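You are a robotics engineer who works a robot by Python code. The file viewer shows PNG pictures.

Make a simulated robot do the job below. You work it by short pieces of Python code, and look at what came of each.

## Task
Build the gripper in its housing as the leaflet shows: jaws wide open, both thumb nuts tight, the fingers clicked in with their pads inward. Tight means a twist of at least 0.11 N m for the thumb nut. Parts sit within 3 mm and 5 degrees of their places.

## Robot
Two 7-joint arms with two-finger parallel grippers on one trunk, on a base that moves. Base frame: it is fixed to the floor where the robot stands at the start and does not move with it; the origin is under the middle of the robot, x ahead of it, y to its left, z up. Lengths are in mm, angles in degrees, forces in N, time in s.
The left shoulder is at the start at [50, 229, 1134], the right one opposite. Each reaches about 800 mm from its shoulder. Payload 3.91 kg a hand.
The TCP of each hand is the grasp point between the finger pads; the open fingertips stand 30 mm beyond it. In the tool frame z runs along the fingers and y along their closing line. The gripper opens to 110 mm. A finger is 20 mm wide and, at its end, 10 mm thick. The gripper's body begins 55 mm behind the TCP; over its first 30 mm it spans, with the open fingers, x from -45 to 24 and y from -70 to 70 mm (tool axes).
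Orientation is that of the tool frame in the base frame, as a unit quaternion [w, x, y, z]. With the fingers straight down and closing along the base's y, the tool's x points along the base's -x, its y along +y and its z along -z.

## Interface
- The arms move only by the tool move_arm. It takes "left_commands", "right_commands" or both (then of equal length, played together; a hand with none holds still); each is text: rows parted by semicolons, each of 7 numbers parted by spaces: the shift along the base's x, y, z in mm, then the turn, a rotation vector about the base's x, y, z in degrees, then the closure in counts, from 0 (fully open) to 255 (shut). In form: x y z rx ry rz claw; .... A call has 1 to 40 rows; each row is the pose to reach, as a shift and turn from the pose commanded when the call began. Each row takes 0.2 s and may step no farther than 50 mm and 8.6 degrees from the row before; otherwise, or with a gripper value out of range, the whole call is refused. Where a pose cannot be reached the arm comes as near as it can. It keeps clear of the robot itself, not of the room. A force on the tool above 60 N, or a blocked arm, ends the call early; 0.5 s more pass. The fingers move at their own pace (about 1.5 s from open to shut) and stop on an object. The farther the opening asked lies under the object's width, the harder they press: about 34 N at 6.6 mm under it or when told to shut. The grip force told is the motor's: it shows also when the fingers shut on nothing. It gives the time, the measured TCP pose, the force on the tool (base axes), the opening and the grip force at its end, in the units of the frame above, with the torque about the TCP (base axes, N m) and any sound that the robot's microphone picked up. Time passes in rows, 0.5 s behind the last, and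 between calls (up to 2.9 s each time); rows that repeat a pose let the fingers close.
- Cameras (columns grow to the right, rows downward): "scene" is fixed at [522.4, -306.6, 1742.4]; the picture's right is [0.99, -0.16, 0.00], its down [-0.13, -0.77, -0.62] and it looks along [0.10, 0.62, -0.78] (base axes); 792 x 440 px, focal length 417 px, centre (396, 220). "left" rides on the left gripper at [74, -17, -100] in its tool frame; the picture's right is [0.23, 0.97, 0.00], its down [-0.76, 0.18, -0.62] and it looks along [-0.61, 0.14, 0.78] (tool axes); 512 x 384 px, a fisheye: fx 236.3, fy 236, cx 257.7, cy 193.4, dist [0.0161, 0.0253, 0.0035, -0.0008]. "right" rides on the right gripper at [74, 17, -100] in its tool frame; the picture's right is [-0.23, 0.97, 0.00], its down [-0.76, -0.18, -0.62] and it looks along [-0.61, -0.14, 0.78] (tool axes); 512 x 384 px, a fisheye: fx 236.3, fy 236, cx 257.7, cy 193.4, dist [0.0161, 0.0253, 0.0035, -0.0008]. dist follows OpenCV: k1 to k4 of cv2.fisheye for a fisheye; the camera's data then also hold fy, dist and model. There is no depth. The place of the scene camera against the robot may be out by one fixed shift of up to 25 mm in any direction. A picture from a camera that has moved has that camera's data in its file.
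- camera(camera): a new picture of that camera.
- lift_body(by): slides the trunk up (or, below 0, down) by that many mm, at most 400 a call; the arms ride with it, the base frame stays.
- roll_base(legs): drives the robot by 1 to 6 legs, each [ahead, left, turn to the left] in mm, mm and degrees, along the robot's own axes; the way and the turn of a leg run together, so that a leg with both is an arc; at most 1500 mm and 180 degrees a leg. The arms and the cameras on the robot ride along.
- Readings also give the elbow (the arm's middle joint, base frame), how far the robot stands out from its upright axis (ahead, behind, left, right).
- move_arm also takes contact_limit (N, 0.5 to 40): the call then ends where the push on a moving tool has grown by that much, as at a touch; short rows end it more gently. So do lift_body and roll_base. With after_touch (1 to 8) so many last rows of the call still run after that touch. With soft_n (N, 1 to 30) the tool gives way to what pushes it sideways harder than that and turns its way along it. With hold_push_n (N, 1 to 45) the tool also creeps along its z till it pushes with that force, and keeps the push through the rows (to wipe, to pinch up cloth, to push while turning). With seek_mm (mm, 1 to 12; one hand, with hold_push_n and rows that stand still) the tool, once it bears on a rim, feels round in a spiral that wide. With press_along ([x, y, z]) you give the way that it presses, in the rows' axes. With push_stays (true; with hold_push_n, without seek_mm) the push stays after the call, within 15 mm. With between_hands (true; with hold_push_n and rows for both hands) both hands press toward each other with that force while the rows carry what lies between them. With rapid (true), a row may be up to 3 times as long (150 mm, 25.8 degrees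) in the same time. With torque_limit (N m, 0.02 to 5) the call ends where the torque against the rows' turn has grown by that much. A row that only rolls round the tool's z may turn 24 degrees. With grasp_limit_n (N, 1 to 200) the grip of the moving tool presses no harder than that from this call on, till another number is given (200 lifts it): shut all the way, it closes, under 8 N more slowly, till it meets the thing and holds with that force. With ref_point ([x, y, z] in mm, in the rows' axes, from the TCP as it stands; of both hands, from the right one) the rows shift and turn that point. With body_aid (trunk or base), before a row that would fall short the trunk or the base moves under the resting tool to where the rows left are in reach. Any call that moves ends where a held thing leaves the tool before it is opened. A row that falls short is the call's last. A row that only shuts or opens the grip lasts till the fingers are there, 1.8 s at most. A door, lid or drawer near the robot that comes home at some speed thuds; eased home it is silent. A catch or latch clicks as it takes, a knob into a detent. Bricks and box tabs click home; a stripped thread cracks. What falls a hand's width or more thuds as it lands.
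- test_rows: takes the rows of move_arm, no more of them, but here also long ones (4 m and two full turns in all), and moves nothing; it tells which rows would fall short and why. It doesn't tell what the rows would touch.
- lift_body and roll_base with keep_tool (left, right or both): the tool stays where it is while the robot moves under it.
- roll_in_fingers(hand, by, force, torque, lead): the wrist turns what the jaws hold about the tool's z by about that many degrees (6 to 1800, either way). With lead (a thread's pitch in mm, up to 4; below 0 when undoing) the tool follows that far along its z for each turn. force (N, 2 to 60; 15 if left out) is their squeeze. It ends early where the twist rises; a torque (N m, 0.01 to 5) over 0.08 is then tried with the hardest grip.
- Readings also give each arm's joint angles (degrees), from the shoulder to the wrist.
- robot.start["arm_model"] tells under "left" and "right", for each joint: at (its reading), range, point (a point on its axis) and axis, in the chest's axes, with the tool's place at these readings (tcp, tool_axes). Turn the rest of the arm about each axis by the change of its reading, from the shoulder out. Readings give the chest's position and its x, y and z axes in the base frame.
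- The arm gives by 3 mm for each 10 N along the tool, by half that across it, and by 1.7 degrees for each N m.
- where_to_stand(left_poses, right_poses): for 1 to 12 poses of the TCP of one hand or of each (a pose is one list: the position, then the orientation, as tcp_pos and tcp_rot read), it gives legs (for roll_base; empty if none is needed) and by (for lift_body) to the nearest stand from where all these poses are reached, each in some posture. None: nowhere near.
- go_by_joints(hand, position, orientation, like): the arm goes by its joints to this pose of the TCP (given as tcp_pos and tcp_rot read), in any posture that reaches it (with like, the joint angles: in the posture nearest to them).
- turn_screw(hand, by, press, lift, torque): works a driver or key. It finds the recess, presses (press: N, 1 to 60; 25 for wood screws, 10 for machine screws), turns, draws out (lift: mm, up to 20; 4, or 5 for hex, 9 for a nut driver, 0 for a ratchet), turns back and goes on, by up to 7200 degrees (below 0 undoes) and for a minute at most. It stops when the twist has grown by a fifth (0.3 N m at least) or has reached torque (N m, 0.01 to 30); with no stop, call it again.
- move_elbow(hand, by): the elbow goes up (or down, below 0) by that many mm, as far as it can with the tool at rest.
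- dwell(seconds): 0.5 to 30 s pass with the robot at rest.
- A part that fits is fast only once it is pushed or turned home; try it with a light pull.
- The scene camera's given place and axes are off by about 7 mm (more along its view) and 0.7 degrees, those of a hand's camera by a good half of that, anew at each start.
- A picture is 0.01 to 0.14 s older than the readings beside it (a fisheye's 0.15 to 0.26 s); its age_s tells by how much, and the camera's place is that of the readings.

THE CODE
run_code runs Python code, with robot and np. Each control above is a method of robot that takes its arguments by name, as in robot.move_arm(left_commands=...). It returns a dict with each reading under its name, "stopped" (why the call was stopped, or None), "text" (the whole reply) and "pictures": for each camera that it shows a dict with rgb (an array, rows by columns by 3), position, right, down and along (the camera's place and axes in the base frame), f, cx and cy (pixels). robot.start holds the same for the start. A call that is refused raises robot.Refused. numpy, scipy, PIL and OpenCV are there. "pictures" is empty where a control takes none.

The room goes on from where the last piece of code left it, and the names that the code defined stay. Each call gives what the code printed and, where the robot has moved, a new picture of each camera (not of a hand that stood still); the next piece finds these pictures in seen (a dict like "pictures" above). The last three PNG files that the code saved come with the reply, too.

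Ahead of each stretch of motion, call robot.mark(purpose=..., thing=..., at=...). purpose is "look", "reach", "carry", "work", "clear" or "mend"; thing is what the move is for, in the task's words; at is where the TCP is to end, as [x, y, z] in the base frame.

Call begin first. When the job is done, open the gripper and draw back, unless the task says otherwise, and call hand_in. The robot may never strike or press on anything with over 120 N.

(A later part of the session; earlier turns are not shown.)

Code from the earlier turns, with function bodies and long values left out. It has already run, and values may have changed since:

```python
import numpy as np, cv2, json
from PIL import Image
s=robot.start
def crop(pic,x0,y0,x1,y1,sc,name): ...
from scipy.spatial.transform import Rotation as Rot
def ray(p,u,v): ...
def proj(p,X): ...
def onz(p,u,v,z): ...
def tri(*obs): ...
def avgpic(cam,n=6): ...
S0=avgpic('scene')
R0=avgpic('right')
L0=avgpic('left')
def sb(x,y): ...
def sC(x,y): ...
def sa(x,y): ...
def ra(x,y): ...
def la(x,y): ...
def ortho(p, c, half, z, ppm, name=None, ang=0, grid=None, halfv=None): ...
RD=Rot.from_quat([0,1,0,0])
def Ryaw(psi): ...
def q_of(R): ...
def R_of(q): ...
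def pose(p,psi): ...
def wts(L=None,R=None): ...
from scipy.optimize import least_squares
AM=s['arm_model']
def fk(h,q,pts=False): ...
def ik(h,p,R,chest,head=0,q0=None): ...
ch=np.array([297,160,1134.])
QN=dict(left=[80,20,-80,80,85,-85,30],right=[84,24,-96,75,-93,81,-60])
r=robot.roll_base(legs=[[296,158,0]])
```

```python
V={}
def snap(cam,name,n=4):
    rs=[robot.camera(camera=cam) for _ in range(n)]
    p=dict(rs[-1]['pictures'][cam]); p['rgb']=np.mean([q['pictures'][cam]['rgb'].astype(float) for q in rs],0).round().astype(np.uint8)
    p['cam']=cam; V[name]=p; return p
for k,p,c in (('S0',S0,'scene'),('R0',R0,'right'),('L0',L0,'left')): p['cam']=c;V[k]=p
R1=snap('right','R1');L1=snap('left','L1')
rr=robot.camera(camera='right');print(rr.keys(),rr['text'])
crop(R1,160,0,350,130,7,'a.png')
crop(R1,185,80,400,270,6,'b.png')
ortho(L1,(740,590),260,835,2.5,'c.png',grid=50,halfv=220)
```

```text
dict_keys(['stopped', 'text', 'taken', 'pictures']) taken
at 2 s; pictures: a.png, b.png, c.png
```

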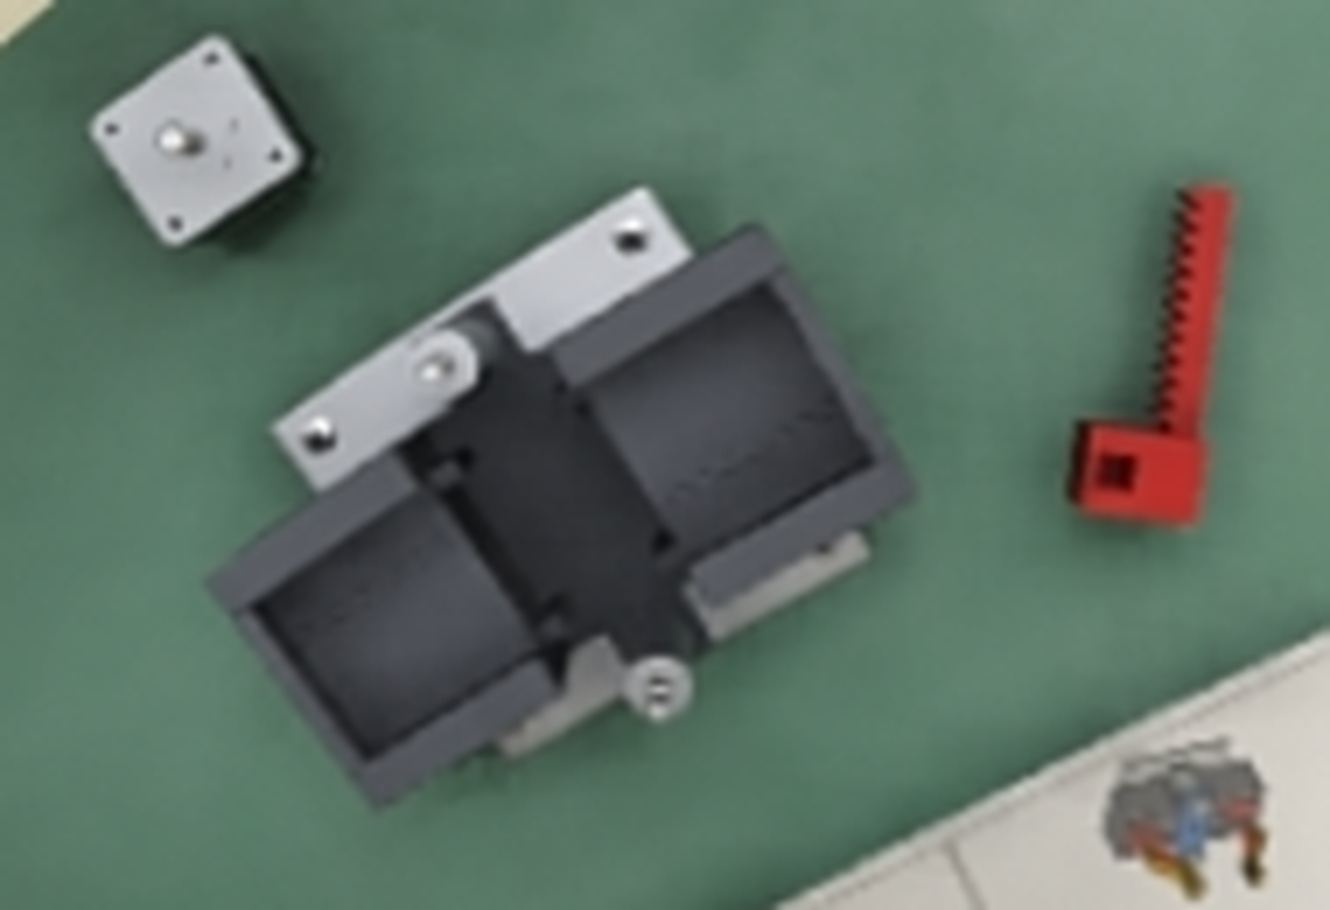

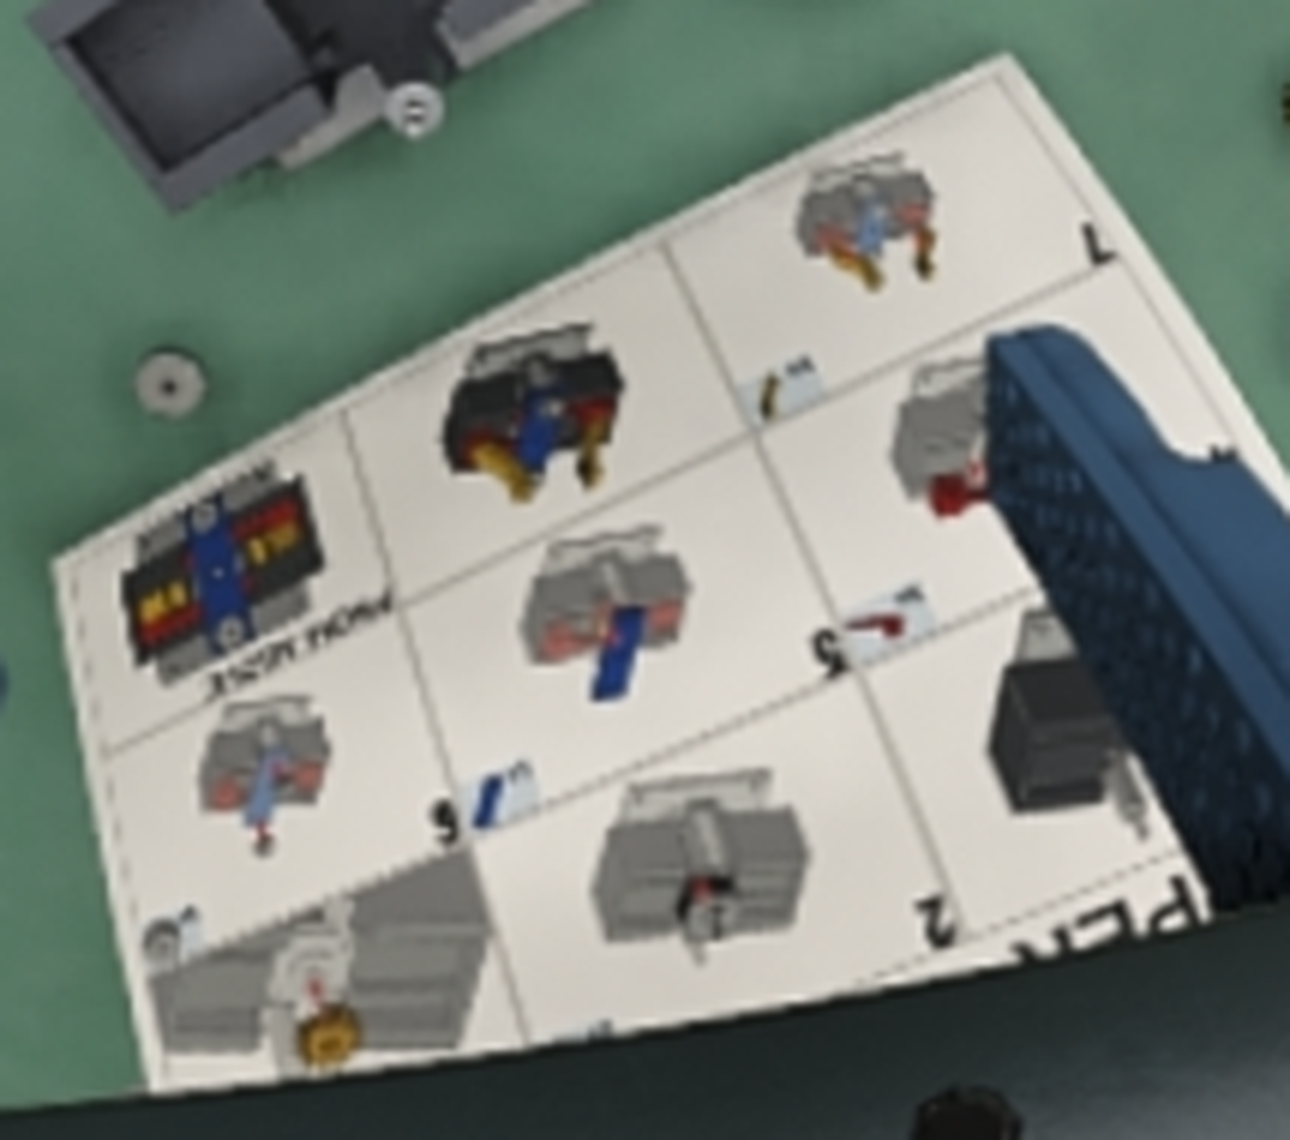

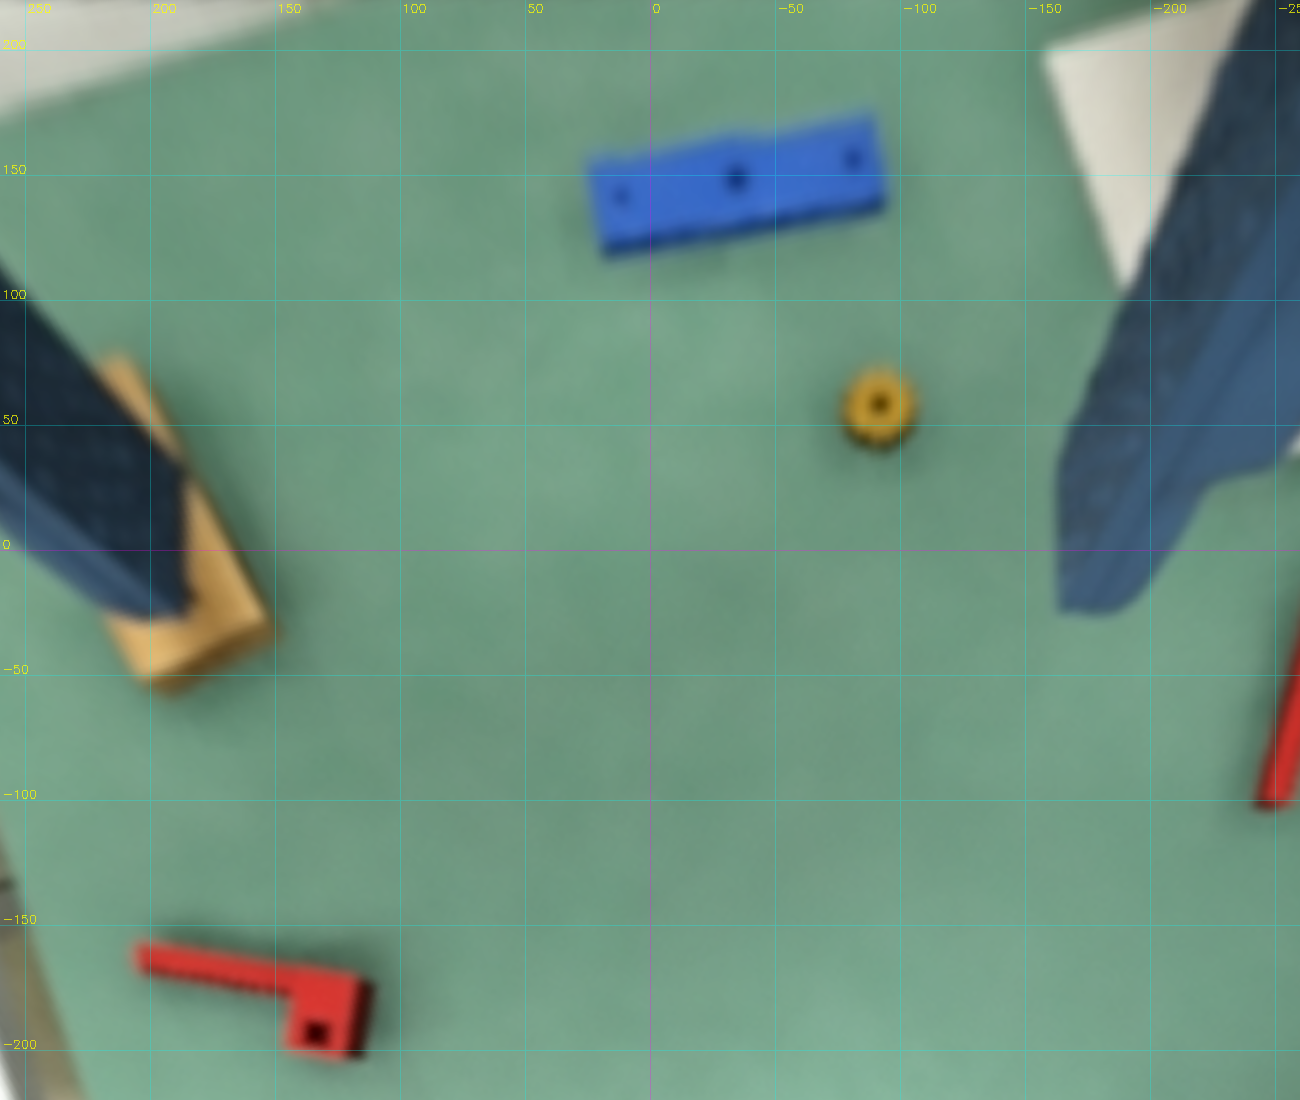

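```python
CT={}
for h,sg in (('right',1),('left',-1)):
    p=V['R0' if h=='right' else 'L0']
    pos=np.array([74,17*sg,-100.])
    Rt=R_of(s[h+'_tcp_rot']); 
    print(h,Rt.inv().apply(p['position']-np.array(s[h+'_tcp_pos'])),[np.round(Rt.inv().apply(p[k]),4).tolist() for k in('right','down','along')])
    p=V['R1' if h=='right' else 'L1'];Rt=R_of(r[h+'_tcp_rot']); 
    print(h,Rt.inv().apply(p['position']-np.array(r[h+'_tcp_pos'])),[np.round(Rt.inv().apply(p[k]),4).tolist() for k in('right','down','along')])
print(r['right_tcp_rot'],r['right_tcp_pos'])
def planeview(p,o,ex,ey,xr,yr,ppm,name=None,grid=10):
    # picture right = ex, picture down = ey
    xs=np.arange(xr[0],xr[1],1/ppm);ys=np.arange(yr[0],yr[1],1/ppm);U,Vv=np.meshgrid(xs,ys)
    X=np.array(o,float)+U[...,None]*np.array(ex,float)+Vv[...,None]*np.array(ey,float)
    uv=proj(p,X).astype(np.float32)
    if p.get('model')!='fisheye': uv-=0.5
    im=cv2.remap(p['rgb'],uv[...,0],uv[...,1],cv2.INTER_CUBIC)
    if grid:
        ov=im.copy()
        for g in np.arange(np.ceil(xr[0]/grid)*grid,xr[1],grid):
            u=int(round((g-xr[0])*ppm));cv2.line(ov,(u,0),(u,im.shape[0]),(255,0,255) if g==0 else (0,255,255),1)
        for g in np.arange(np.ceil(yr[0]/grid)*grid,yr[1],grid):
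            v=int(round((g-yr[0])*ppm));cv2.line(ov,(0,v),(im.shape[1],v),(255,0,255) if g==0 else (0,255,255),1)
        im=cv2.addWeighted(im,0.72,ov,0.28,0)
        for g in np.arange(np.ceil(xr[0]/grid)*grid,xr[1],grid): cv2.putText(im,'%g'%g,(int(round((g-xr[0])*ppm))+2,12),0,0.42,(255,255,0),1)
        for g in np.arange(np.ceil(yr[0]/grid)*grid,yr[1],grid): cv2.putText(im,'%g'%g,(2,int(round((g-yr[0])*ppm))-2),0,0.42,(255,255,0),1)
    if name: Image.fromarray(im).save(name)
    return im
Rt=R_of(r['right_tcp_rot']).as_matrix();T=np.array(r['right_tcp_pos'])
planeview(R1,T+10*Rt[:,0],Rt[:,1],Rt[:,2],(-100,100),(-70,50),7,'a.png')
planeview(R1,T+55*Rt[:,1],Rt[:,0],Rt[:,2],(-40,40),(-70,50),7,'b.png')
crop(seen['scene'],345,50,395,135,12,'c.png')
```

```text
right [  74.13   16.25 -100.4 ] [[-0.2253, 0.9744, 0.0004], [-0.7618, -0.1758, -0.6235], [-0.6074, -0.1408, 0.7818]]
right [  73.91   15.94 -101.93] [[-0.2305, 0.973, -0.0033], [-0.7618, -0.1826, -0.6216], [-0.6055, -0.1408, 0.7833]]
left [  74.   -16.8 -100.7] [[0.2272, 0.9738, 0.0], [-0.7617, 0.1777, -0.6231], [-0.6069, 0.1415, 0.7822]]
left [  74.23  -16.45 -101.58] [[0.228, 0.9737, 0.0005], [-0.7632, 0.179, -0.6209], [-0.6045, 0.1411, 0.7839]]
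[0.0, -0.003, 1.0, -0.001] [707.2, 177.9, 1209.9]
at 2 s; pictures: a.png, b.png, c.png
```

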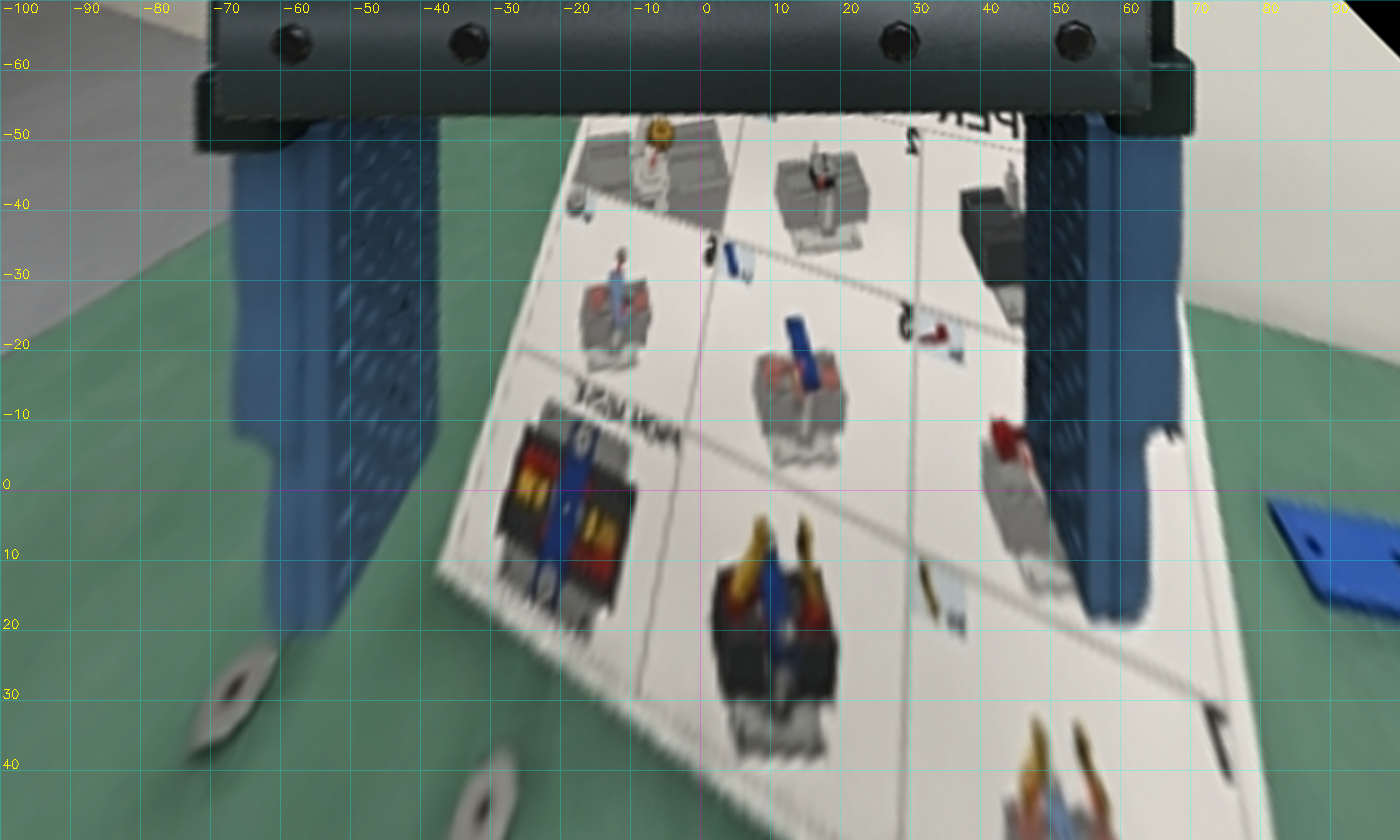

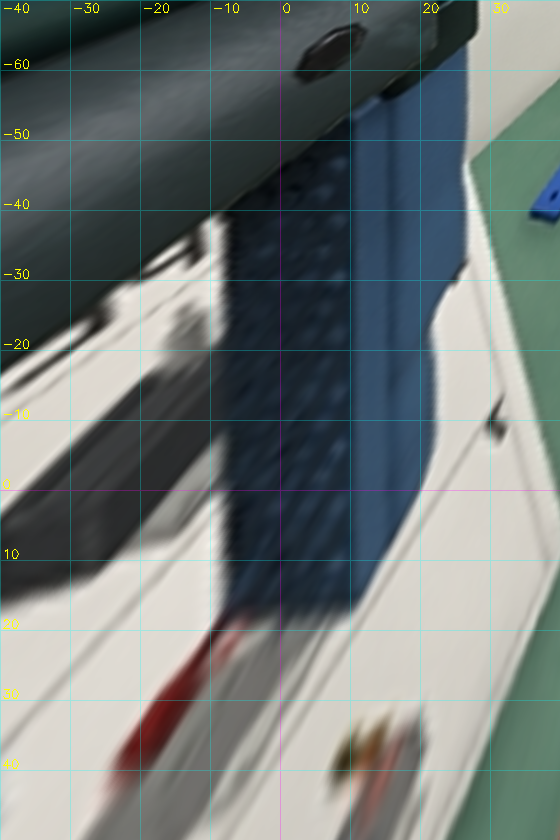

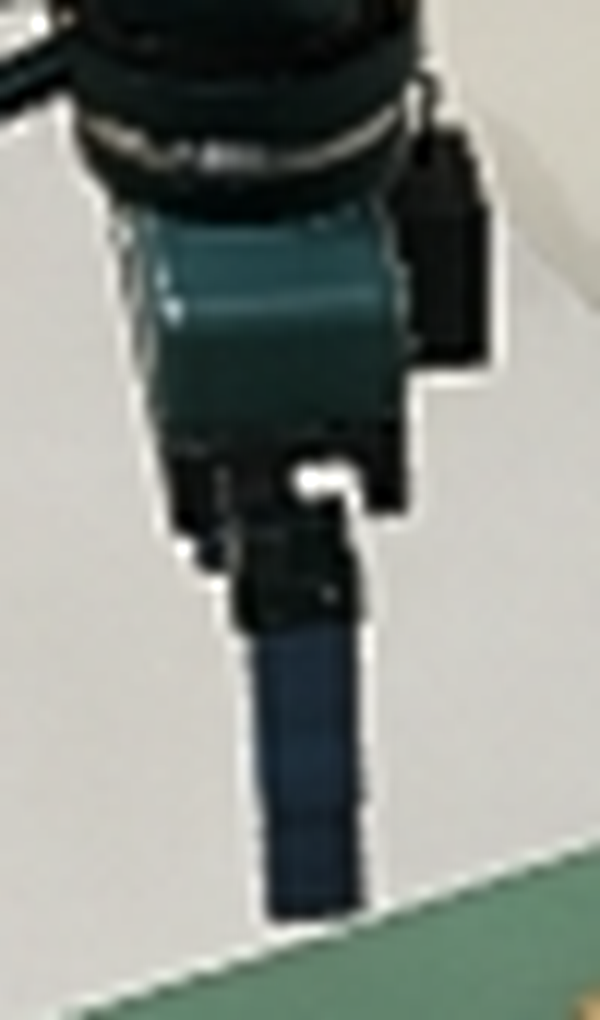

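```python
def r1(x,y): return (R1,160+x/7-.5,y/7-.5)
for n,o in dict(mh1=(ra(390,213),r1(212,58)),mh2=(ra(419,271),r1(276,156)),mh3=(ra(352,300),r1(175,223)),mh4=(ra(323,242),r1(111,129)),
   boltR=(ra(387,388),r1(319,434)),boltL=(ra(575,296),r1(631,237)),studN=(ra(538,465),r1(428,370)),studF=(ra(600,603),r1(657,696))).items(): print(n,*tri(*o))
from scipy.spatial.transform import Slerp
CMD={h:dict(p=np.array(r[h+'_tcp_pos']),R=R_of(r[h+'_tcp_rot']),g=0) for h in('left','right')}
LAST=r
def cnt(w): return int(round(np.clip(255*(1-w/110),0,255)))
def plan(h,wps,speed=40,rot=7.5,blend=25,nmin=2):
    # wps: list of (pos, R or yaw or None, opening or None)
    c=CMD[h];P=[c['p']];Rs=[c['R']];G=[c['g']]
    for p,R,w in wps:
        P.append(np.array(p,float));Rs.append(Rs[-1] if R is None else (R if isinstance(R,Rot) else Ryaw(R)));G.append(G[-1] if w is None else cnt(w))
    P=np.array(P);RR=Rot.concatenate(Rs)
    seg=[max(np.linalg.norm(P[i+1]-P[i])/speed,np.degrees((Rs[i+1]*Rs[i].inv()).magnitude())/rot,1e-3) for i in range(len(wps))]
    T=np.r_[0,np.cumsum(seg)];n=int(max(nmin,np.ceil(T[-1]+2)))
    v=np.minimum(1,np.minimum(np.arange(n)+1,n-np.arange(n))/3.);ts=np.minimum(np.cumsum(v)/v.sum()*T[-1],T[-1])
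    sl=Slerp(T,RR);out=[]
    for t in ts:
        b=min(blend/speed,t,T[-1]-t);tt=np.linspace(t-b,t+b,9)
        out.append((np.array([np.interp(tt,T,P[:,k]).mean() for k in range(3)]),sl(t),float(np.interp(t,T,G))))
    return out
def rows(h,pl):
    c=CMD[h];o=[];prev=np.zeros(3)
    for p,R,g in pl:
        rv=(R*c['R'].inv()).as_rotvec(degrees=True);a=np.linalg.norm(rv)
        if a>90:
            alt=rv-360*rv/a
            if np.linalg.norm(alt-prev)<np.linalg.norm(rv-prev): rv=alt
        prev=rv
        o.append(' '.join('%.3f'%x for x in np.r_[p-c['p'],rv])+' %d'%round(g))
    return ';'.join(o)
def yaw_of(R): return (R*RD.inv()).as_euler('ZYX',degrees=True)
def rep(r,hs):
    for h in hs:
        print(h,'tcp',r[h+'_tcp_pos'],'ypr',yaw_of(R_of(r[h+'_tcp_rot'])),'cmd',CMD[h]['p'],yaw_of(CMD[h]['R']),'\n  F',r[h+'_wrist_force'],'M',r[h+'_moment'],'w',r[h+'_gripper_width'],'gf',r[h+'_grasp_force'],'q',r[h+'_joint angles'])
    known=('t:','left_','right_','trunk travel','robot x','stands out','chest axes')
    print('  t',r['t'],'stopped:',r['stopped'],'|',' | '.join(l for l in r['text'].split('\n') if not l.startswith(known) or 'mean' in l))
def run(plans,quiet=False,**kw):
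    global LAST
    a={h+'_commands':rows(h,pl) for h,pl in plans.items()}
    r=robot.move_arm(**a,**kw);LAST=r
    for h,pl in plans.items():
        if r['stopped'] or any(k in kw for k in('hold_push_n','soft_n')): CMD[h].update(p=np.array(r[h+'_tcp_pos']),R=pl[-1][1] if np.degrees((pl[-1][1]*R_of(r[h+'_tcp_rot']).inv()).magnitude())<0.7 else R_of(r[h+'_tcp_rot']),g=round(pl[-1][2]))
        else: CMD[h].update(p=pl[-1][0],R=pl[-1][1],g=round(pl[-1][2]))
    if not quiet: rep(r,plans.keys())
    return r
def go(h,wps,speed=40,rot=7.5,blend=25,nmin=2,hold=0,**kw):
    pl=plan(h,wps,speed,rot,blend,nmin);pl+= [pl[-1]]*hold
    return run({h:pl},**kw)
def test(h,wps,**k): print(robot.test_rows(**{h+'_commands':rows(h,plan(h,wps,**k))})['text'])
W=[([578,78,945],15,72)]
test('right',W)
```

```text
mh1 [556.2   90.21 860.07] [1.27, 1.27]
mh2 [585.88  98.98 860.38] [0.86, 0.86]
mh3 [594.11  68.51 860.09] [1.06, 1.06]
mh4 [564.42  60.05 859.46] [0.83, 0.83]
boltR [661.9   81.35 831.04] [1.09, 1.09]
boltL [631.08 178.44 827.87] [1.08, 1.08]
studN [649.19 131.23 926.78] [1.08, 1.08]
studF [737.68 161.4  925.4 ] [1.72, 1.72]
every row is in reach
at 2 s; pictures: scene
```

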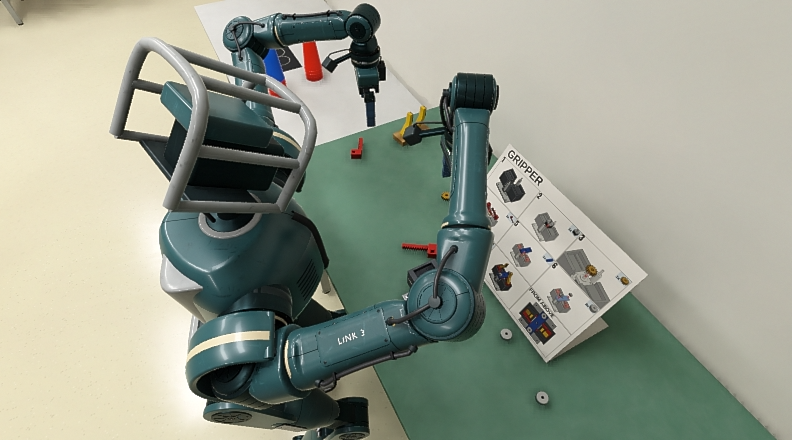

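```python
robot.mark(purpose="reach",thing="motor",at=[575,79,870])
r=go('right',[([575,79,935],16,72)])
R2=snap('right','R2')
crop(R2,130,0,400,280,4.5,'a.png')
```

```text
right tcp [574.2, 78.7, 936.6] ypr [15.74 -0.26  0.2 ] cmd [575.  79. 935.] [16.  0.  0.] 
  F [0.1, 0.5, 0.0] M [0.0, 0.02, 0.01] w 73.0 gf 0.1 q [98.1, 32.3, -99.4, 134.3, -88.8, 81.4, -94.1]
  t 5.1 stopped: None | right joints allow a turn about the tool's z of: [260.0, -70.0] | chest position: [291.6, 159.5, 1133.5]
at 5 s; pictures: scene, right, a.png
```

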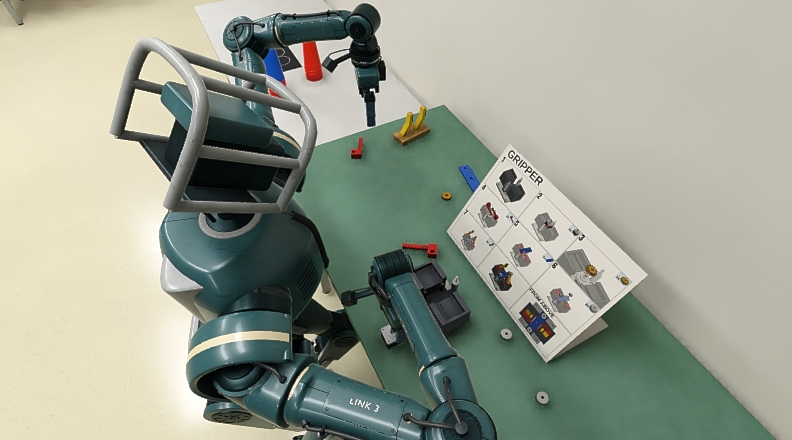

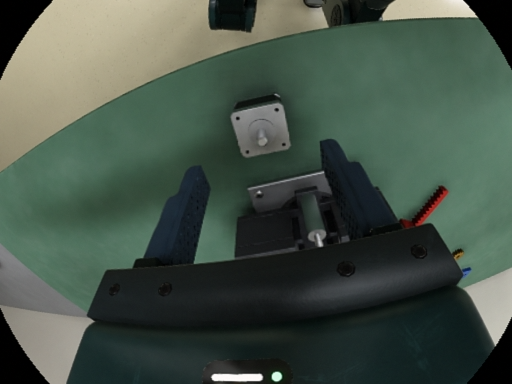

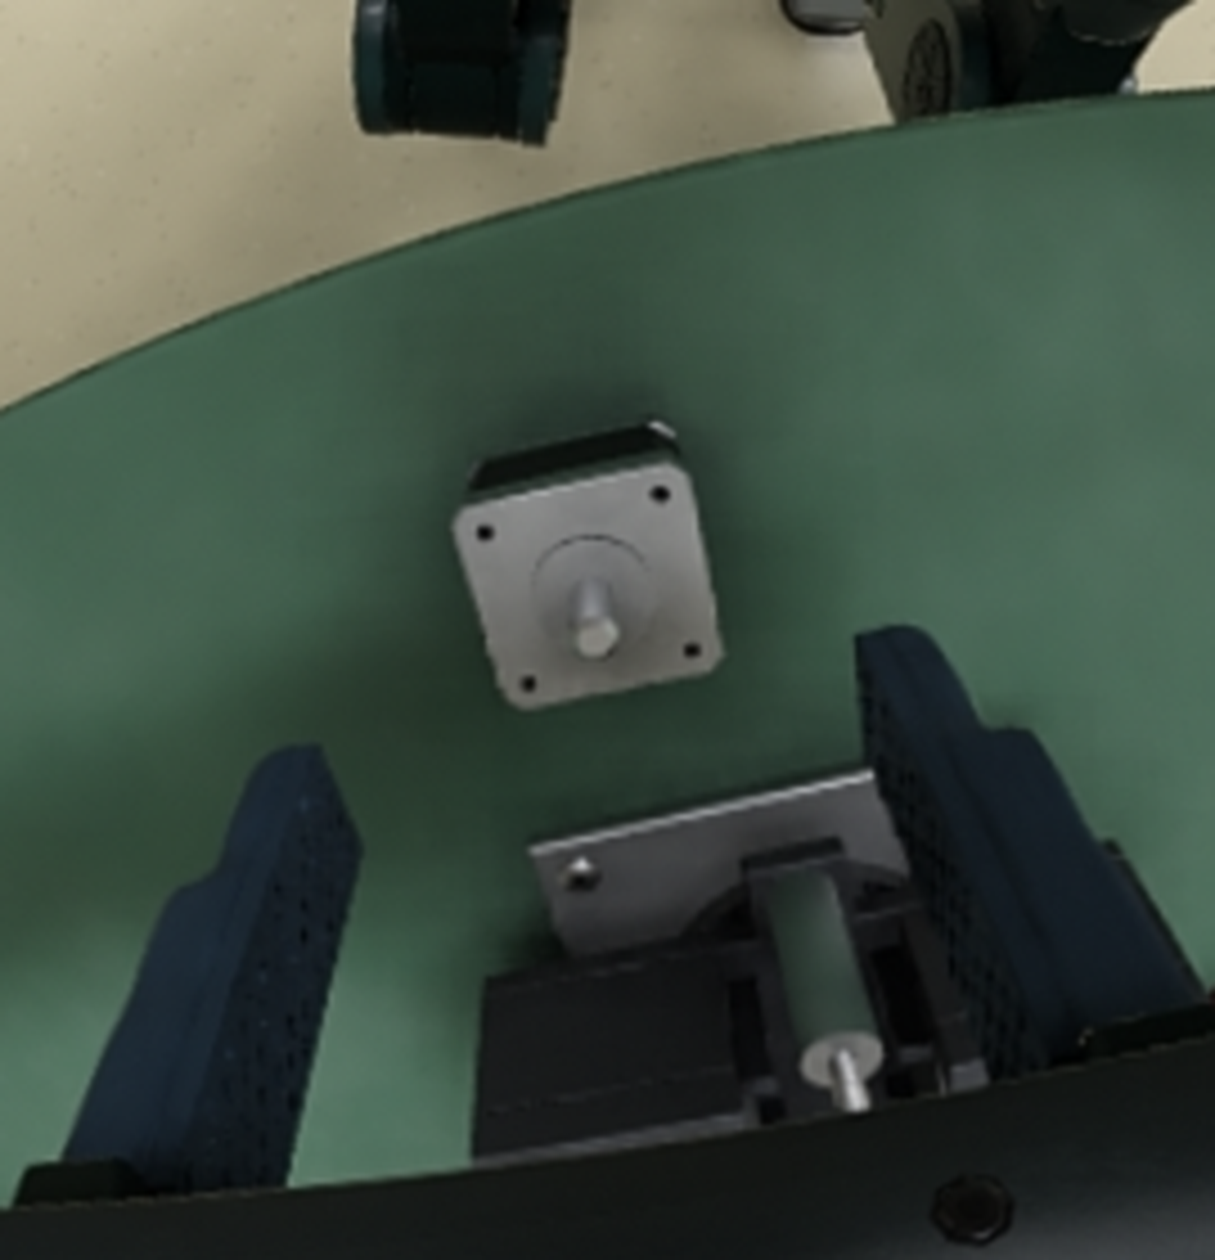

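```python
def zoom(p,x0,y0,x1,y1,sc,name,gam=1.0,marks=None):
    im=cv2.resize(p['rgb'][y0:y1,x0:x1],None,fx=sc,fy=sc,interpolation=cv2.INTER_CUBIC)
    if gam!=1: im=(255*(im/255.)**gam).astype(np.uint8)
    if marks is not None:
        off=0.5 if p.get('model')=='fisheye' else 0
        for ln in marks:
            uv=(proj(p,np.atleast_2d(ln))-[x0,y0]+off)*sc-0.5
            if len(uv)==1: cv2.circle(im,tuple(np.round(uv[0]).astype(int)),3,(255,0,255),1)
            else: cv2.polylines(im,[np.round(uv*16).astype(np.int32)],False,(0,255,255),1,cv2.LINE_AA,4)
    if name: Image.fromarray(im).save(name)
    return im
zoom(R2,225,88,297,162,14,'a.png')
zoom(R2,230,165,360,262,9,'b.png',0.55)
zoom(R1,185,20,297,120,11,'c.png',0.55)
def blob(p,u,v,rad=3,dark=True,ch=None):
    g=p['rgb'].astype(float);g=g.mean(2) if ch is None else g[...,ch]
    off=0 if p.get('model')=='fisheye' else .5
    u-=off;v-=off
    for _ in range(5):
        x0=int(round(u));y0=int(round(v));n=int(rad+2)
        Y,X=np.mgrid[y0-n:y0+n+1,x0-n:x0+n+1];w=g[np.clip(Y,0,g.shape[0]-1),np.clip(X,0,g.shape[1]-1)];d=np.hypot(X-u,Y-v)
        if not dark: w=-w
        bg=np.percentile(w[(d>rad-1)&(d<=rad+.5)],35);m=np.clip(bg-w,0,None)*(d<=rad);m=np.clip(m-0.15*m.max(),0,None)
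        u=(m*X).sum()/m.sum();v=(m*Y).sum()/m.sum()
    return (p,u+off,v+off)
def r2(x,y): return (R2,130+x/4.5-.5,y/4.5-.5)
for n,o in dict(mh1=(r2(660,493),r1(212,58)),mh2=(r2(692,650),r1(276,156)),mh3=(r2(529,684),r1(175,223)),mh4=(r2(485,533),r1(111,129))).items():
    o2=[blob(*o[0],3.5),blob(*o[1],2)];print(n,*tri(*o2),[np.round(np.subtract(a[1:],b[1:]),2) for a,b in zip(o,o2)])
print(R2['position'],Ryaw(16).apply([74,17,-100])+[575,79,935])
```

```text
mh1 [556.34  91.51 862.43] [0.23, 0.23] [array([-0.08, -0.26]), array([ 0.07, -0.13])]
mh2 [585.84  99.86 862.84] [0.36, 0.36] [array([-0.02, -0.1 ]), array([0.06, 0.03])]
mh3 [594.23  70.08 863.  ] [0.22, 0.22] [array([0.06, 0.  ]), array([-0.05, -0.14])]
mh4 [564.76  61.8  862.59] [0.08, 0.08] [array([-0.04, -0.02]), array([-0.11, -0.07])]
[ 499.    73.7 1037.1] [ 499.18   74.94 1035.  ]
at 5 s; pictures: a.png, b.png, c.png
```

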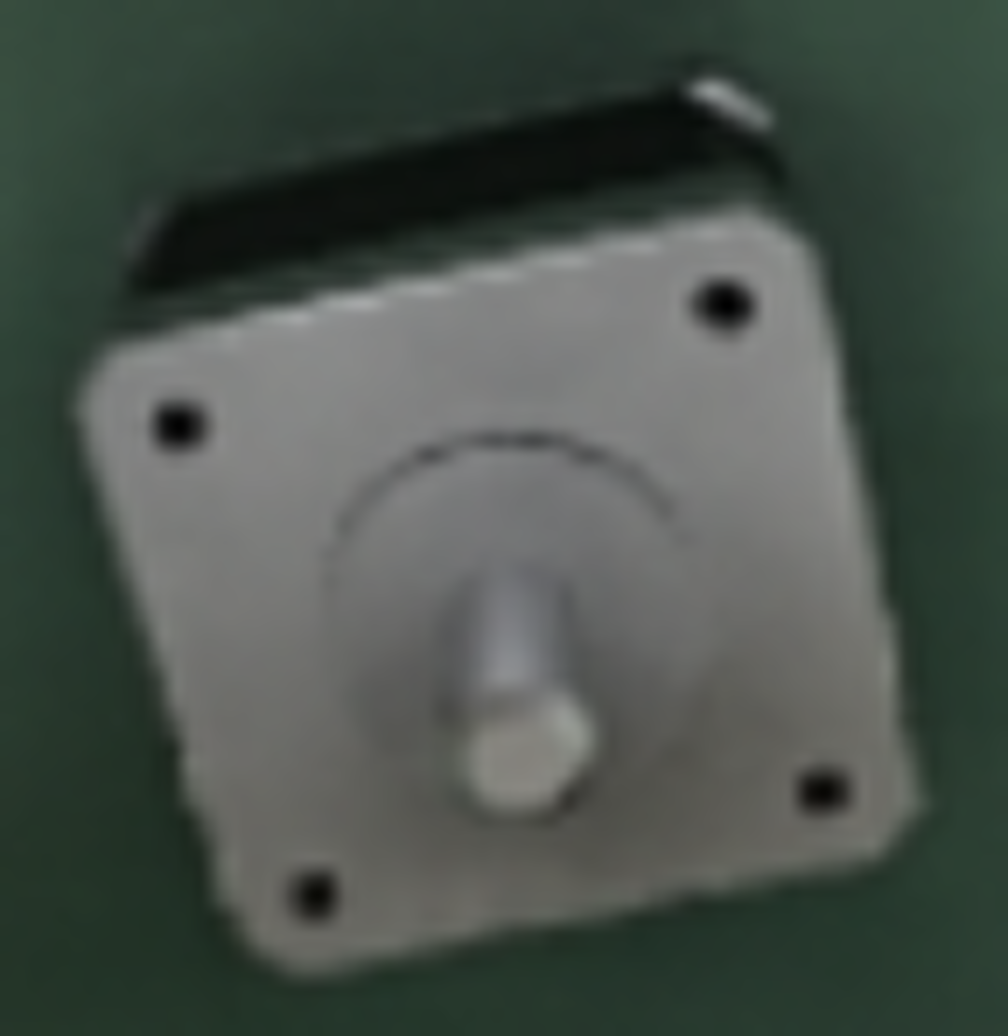

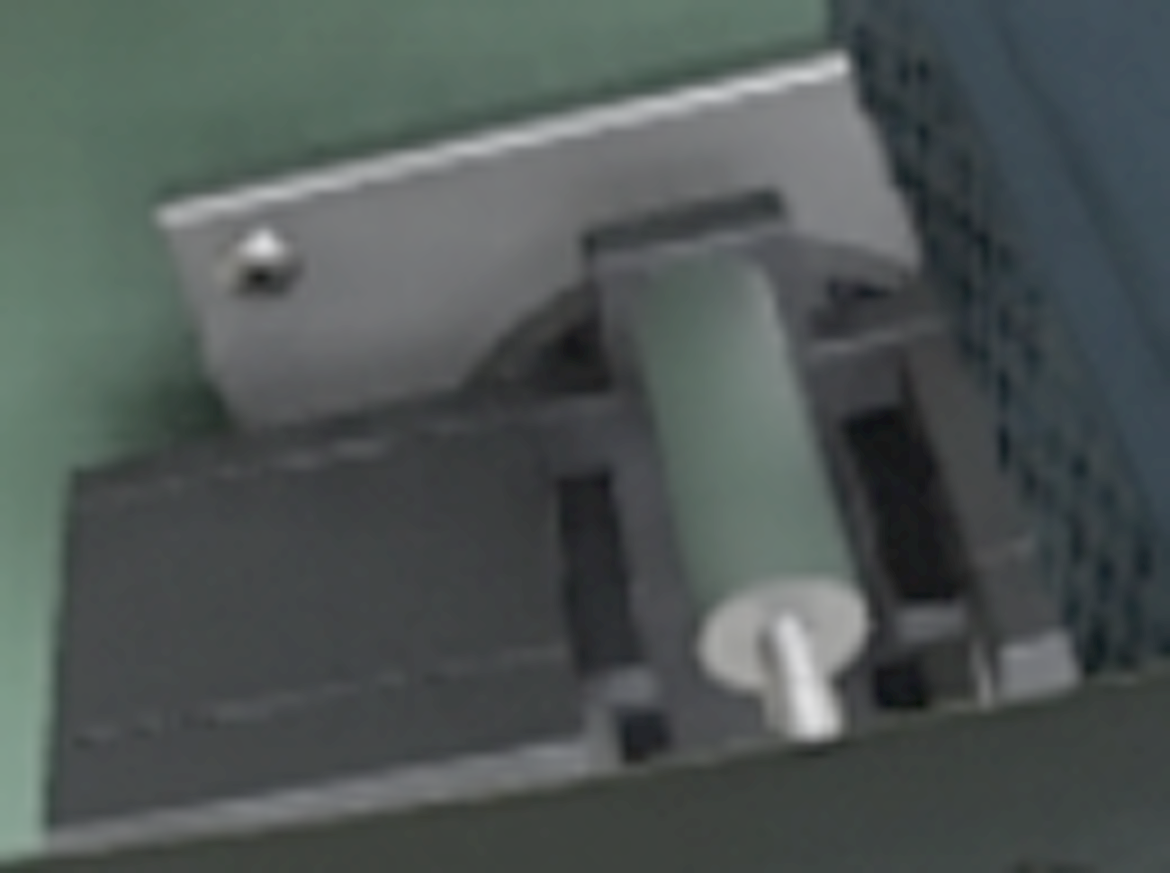

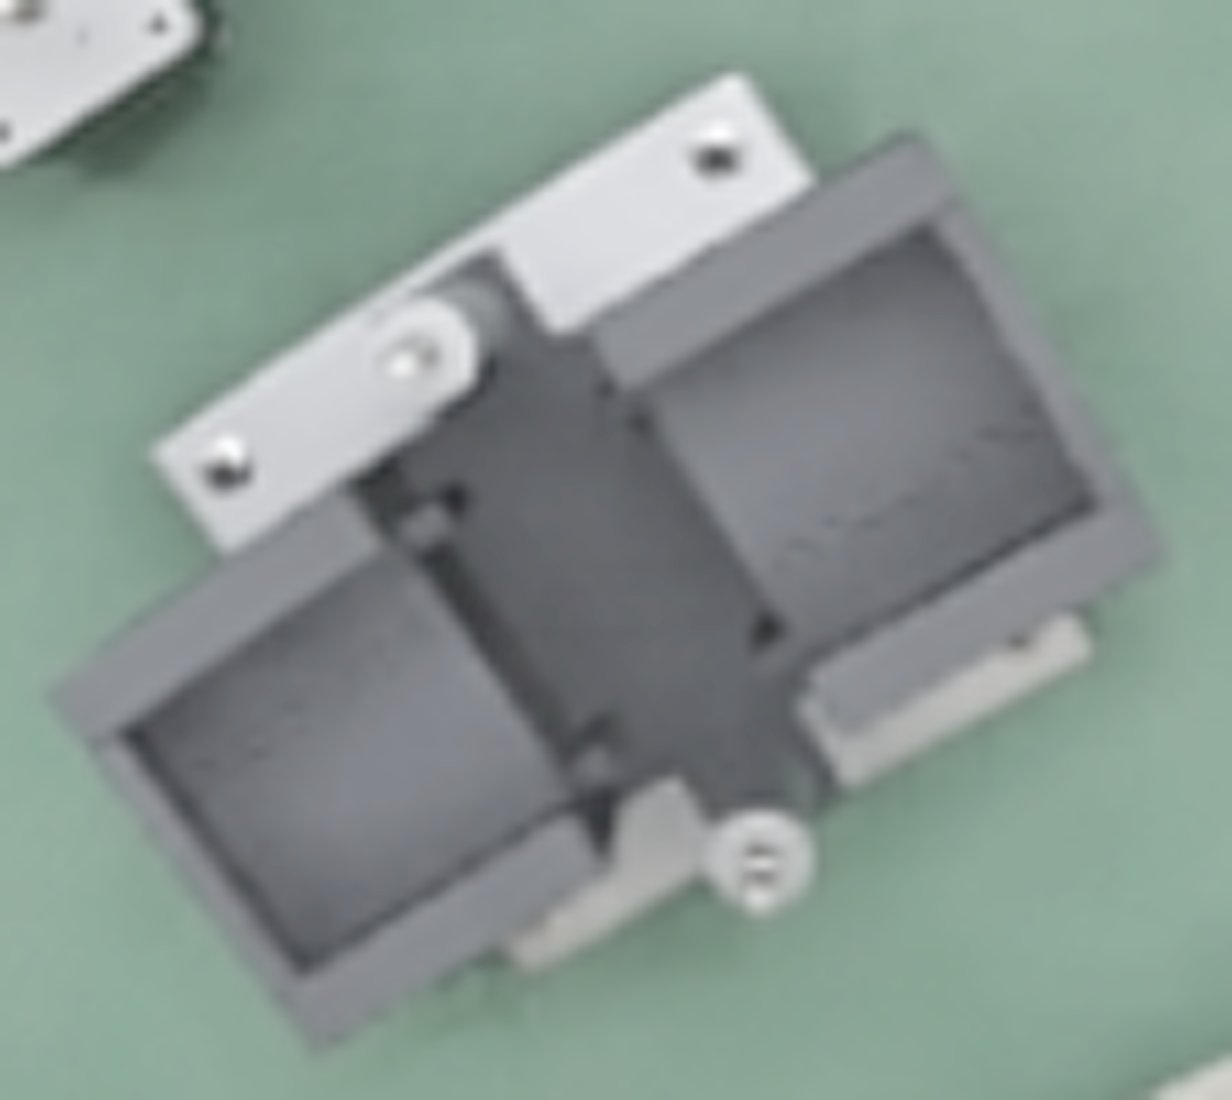

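```python
from scipy.ndimage import map_coordinates, gaussian_filter1d
NOM={'right':dict(pos=np.array([74,17,-100.]),ax=np.array([[-0.2272,0.9738,0],[-0.7617,-0.1777,-0.6231],[-0.6069,-0.1415,0.7822]])),
     'left':dict(pos=np.array([74,-17,-100.]),ax=np.array([[0.2272,0.9738,0],[-0.7617,0.1777,-0.6231],[-0.6069,0.1415,0.7822]]))}
for h in NOM: NOM[h]['R']=Rot.from_matrix(NOM[h]['ax'].T)
def mk(p,pos,R):
    q=dict(p);M=R.as_matrix();q.update(position=np.array(pos,float),right=M[:,0],down=M[:,1],along=M[:,2]);return q
def toolcam(p,c):
    h=p['cam'];return mk(p,NOM[h]['pos']+c[:3],Rot.from_rotvec(c[3:6],degrees=True)*NOM[h]['R'])
def seg(a,b,n=12): return np.linspace(np.array(a,float),np.array(b,float),n)
def edges(p,ln,rng=3,pol=0,f=None,minmag=3):
    # returns matched image points, normals, weights.  pol>0: feature grows to the right-hand normal
    uv=proj(p,ln);t=np.gradient(uv,axis=0);t/=np.linalg.norm(t,axis=1)[:,None];nr=np.c_[-t[:,1],t[:,0]]
    off=0 if p.get('model')=='fisheye' else .5
    ss=np.arange(-rng-2,rng+2.01,0.1);Q=uv[:,None]+ss[None,:,None]*nr[:,None]-off
    img=p['rgb'].astype(np.float32)
    pr=cv2.remap(img,Q[...,0].astype(np.float32),Q[...,1].astype(np.float32),cv2.INTER_LINEAR,borderMode=cv2.BORDER_REPLICATE)
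    if f is not None: pr=f(pr)[...,None]
    g=gaussian_filter1d(pr,6,axis=1,order=1)*10
    m=np.linalg.norm(g,axis=2) if pol==0 else np.clip(pol*g.mean(2),0,None)
    m2=m*(np.abs(ss)<=rng)*np.exp(-0.5*(ss/(rng*1.2))**2);k=m2.argmax(1)
    for _ in range(6):
        k=np.clip(k,1,len(ss)-2);I=np.arange(len(k));k=k+(m[I,k+1]>m[I,k])*1-((m[I,k-1]>m[I,k])&~(m[I,k+1]>m[I,k]))*1
    mag=m[np.arange(len(k)),k];H_,W_=img.shape[:2]
    ok=(mag>minmag)&(np.abs(ss[k])<rng)&(uv[:,0]>2)&(uv[:,1]>2)&(uv[:,0]<W_-3)&(uv[:,1]<H_-3)
    return uv+ss[k][:,None]*nr,nr,ok*1.0
def efit(model,x0,sig,rngs=(4,2.5,1.5),extra=None,verbose=True,xprior=None):
    # model(x)-> list of (pic,line[,pol[,f]])
    x=np.array(x0,float);xp=x.copy() if xprior is None else np.array(xprior,float);sig=np.array(sig,float)
    for rg in rngs:
        M=[edges(e[0],e[1],rg,*e[2:]) for e in model(x)]
        def res(x):
            o=[((proj(e[0],e[1])-m[0])*m[1]).sum(1)*m[2]/0.5 for e,m in zip(model(x),M)]
            o=np.concatenate(o);o=np.sign(o)*np.sqrt(np.log1p(o**2))
            return np.r_[o,(x-xp)/sig,extra(x) if extra else []]
        sol=least_squares(res,x,x_scale=np.minimum(sig,1));x=sol.x
    if verbose:
        sd=np.sqrt(np.diag(np.linalg.inv(sol.jac.T@sol.jac)))
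        print('x',x,'\nsd',sd,'\nres',[ (round(float(np.median((((proj(e[0],e[1])-m[0])*m[1]).sum(1))[m[2]>0])),2) if m[2].sum() else None,int(m[2].sum())) for e,m in zip(model(x),M)])
    return x
def fingl(w,zt,hw=9.5):
    L=[]
    for sg in(1,-1):
        y=sg*w/2
        L+=[seg([-hw,y,-35],[-hw,y,zt-3]),seg([hw,y,-45],[hw,y,zt-3]),seg([-hw+2,y,zt],[hw-2,y,zt],8),seg([hw,y+sg*1,zt],[hw,y+sg*4,zt],3)]
    return L
zoom(toolcam(R0,np.zeros(6)),90,120,450,280,4,'a.png',0.6,fingl(110.1,20))
zoom(toolcam(R2,np.zeros(6)),90,120,450,280,4,'b.png',0.6,fingl(73,20))
zoom(toolcam(L0,np.zeros(6)),70,110,430,270,4,'c.png',0.6,fingl(110.3,20))
```

```text
at 5 s; pictures: a.png, b.png, c.png
```

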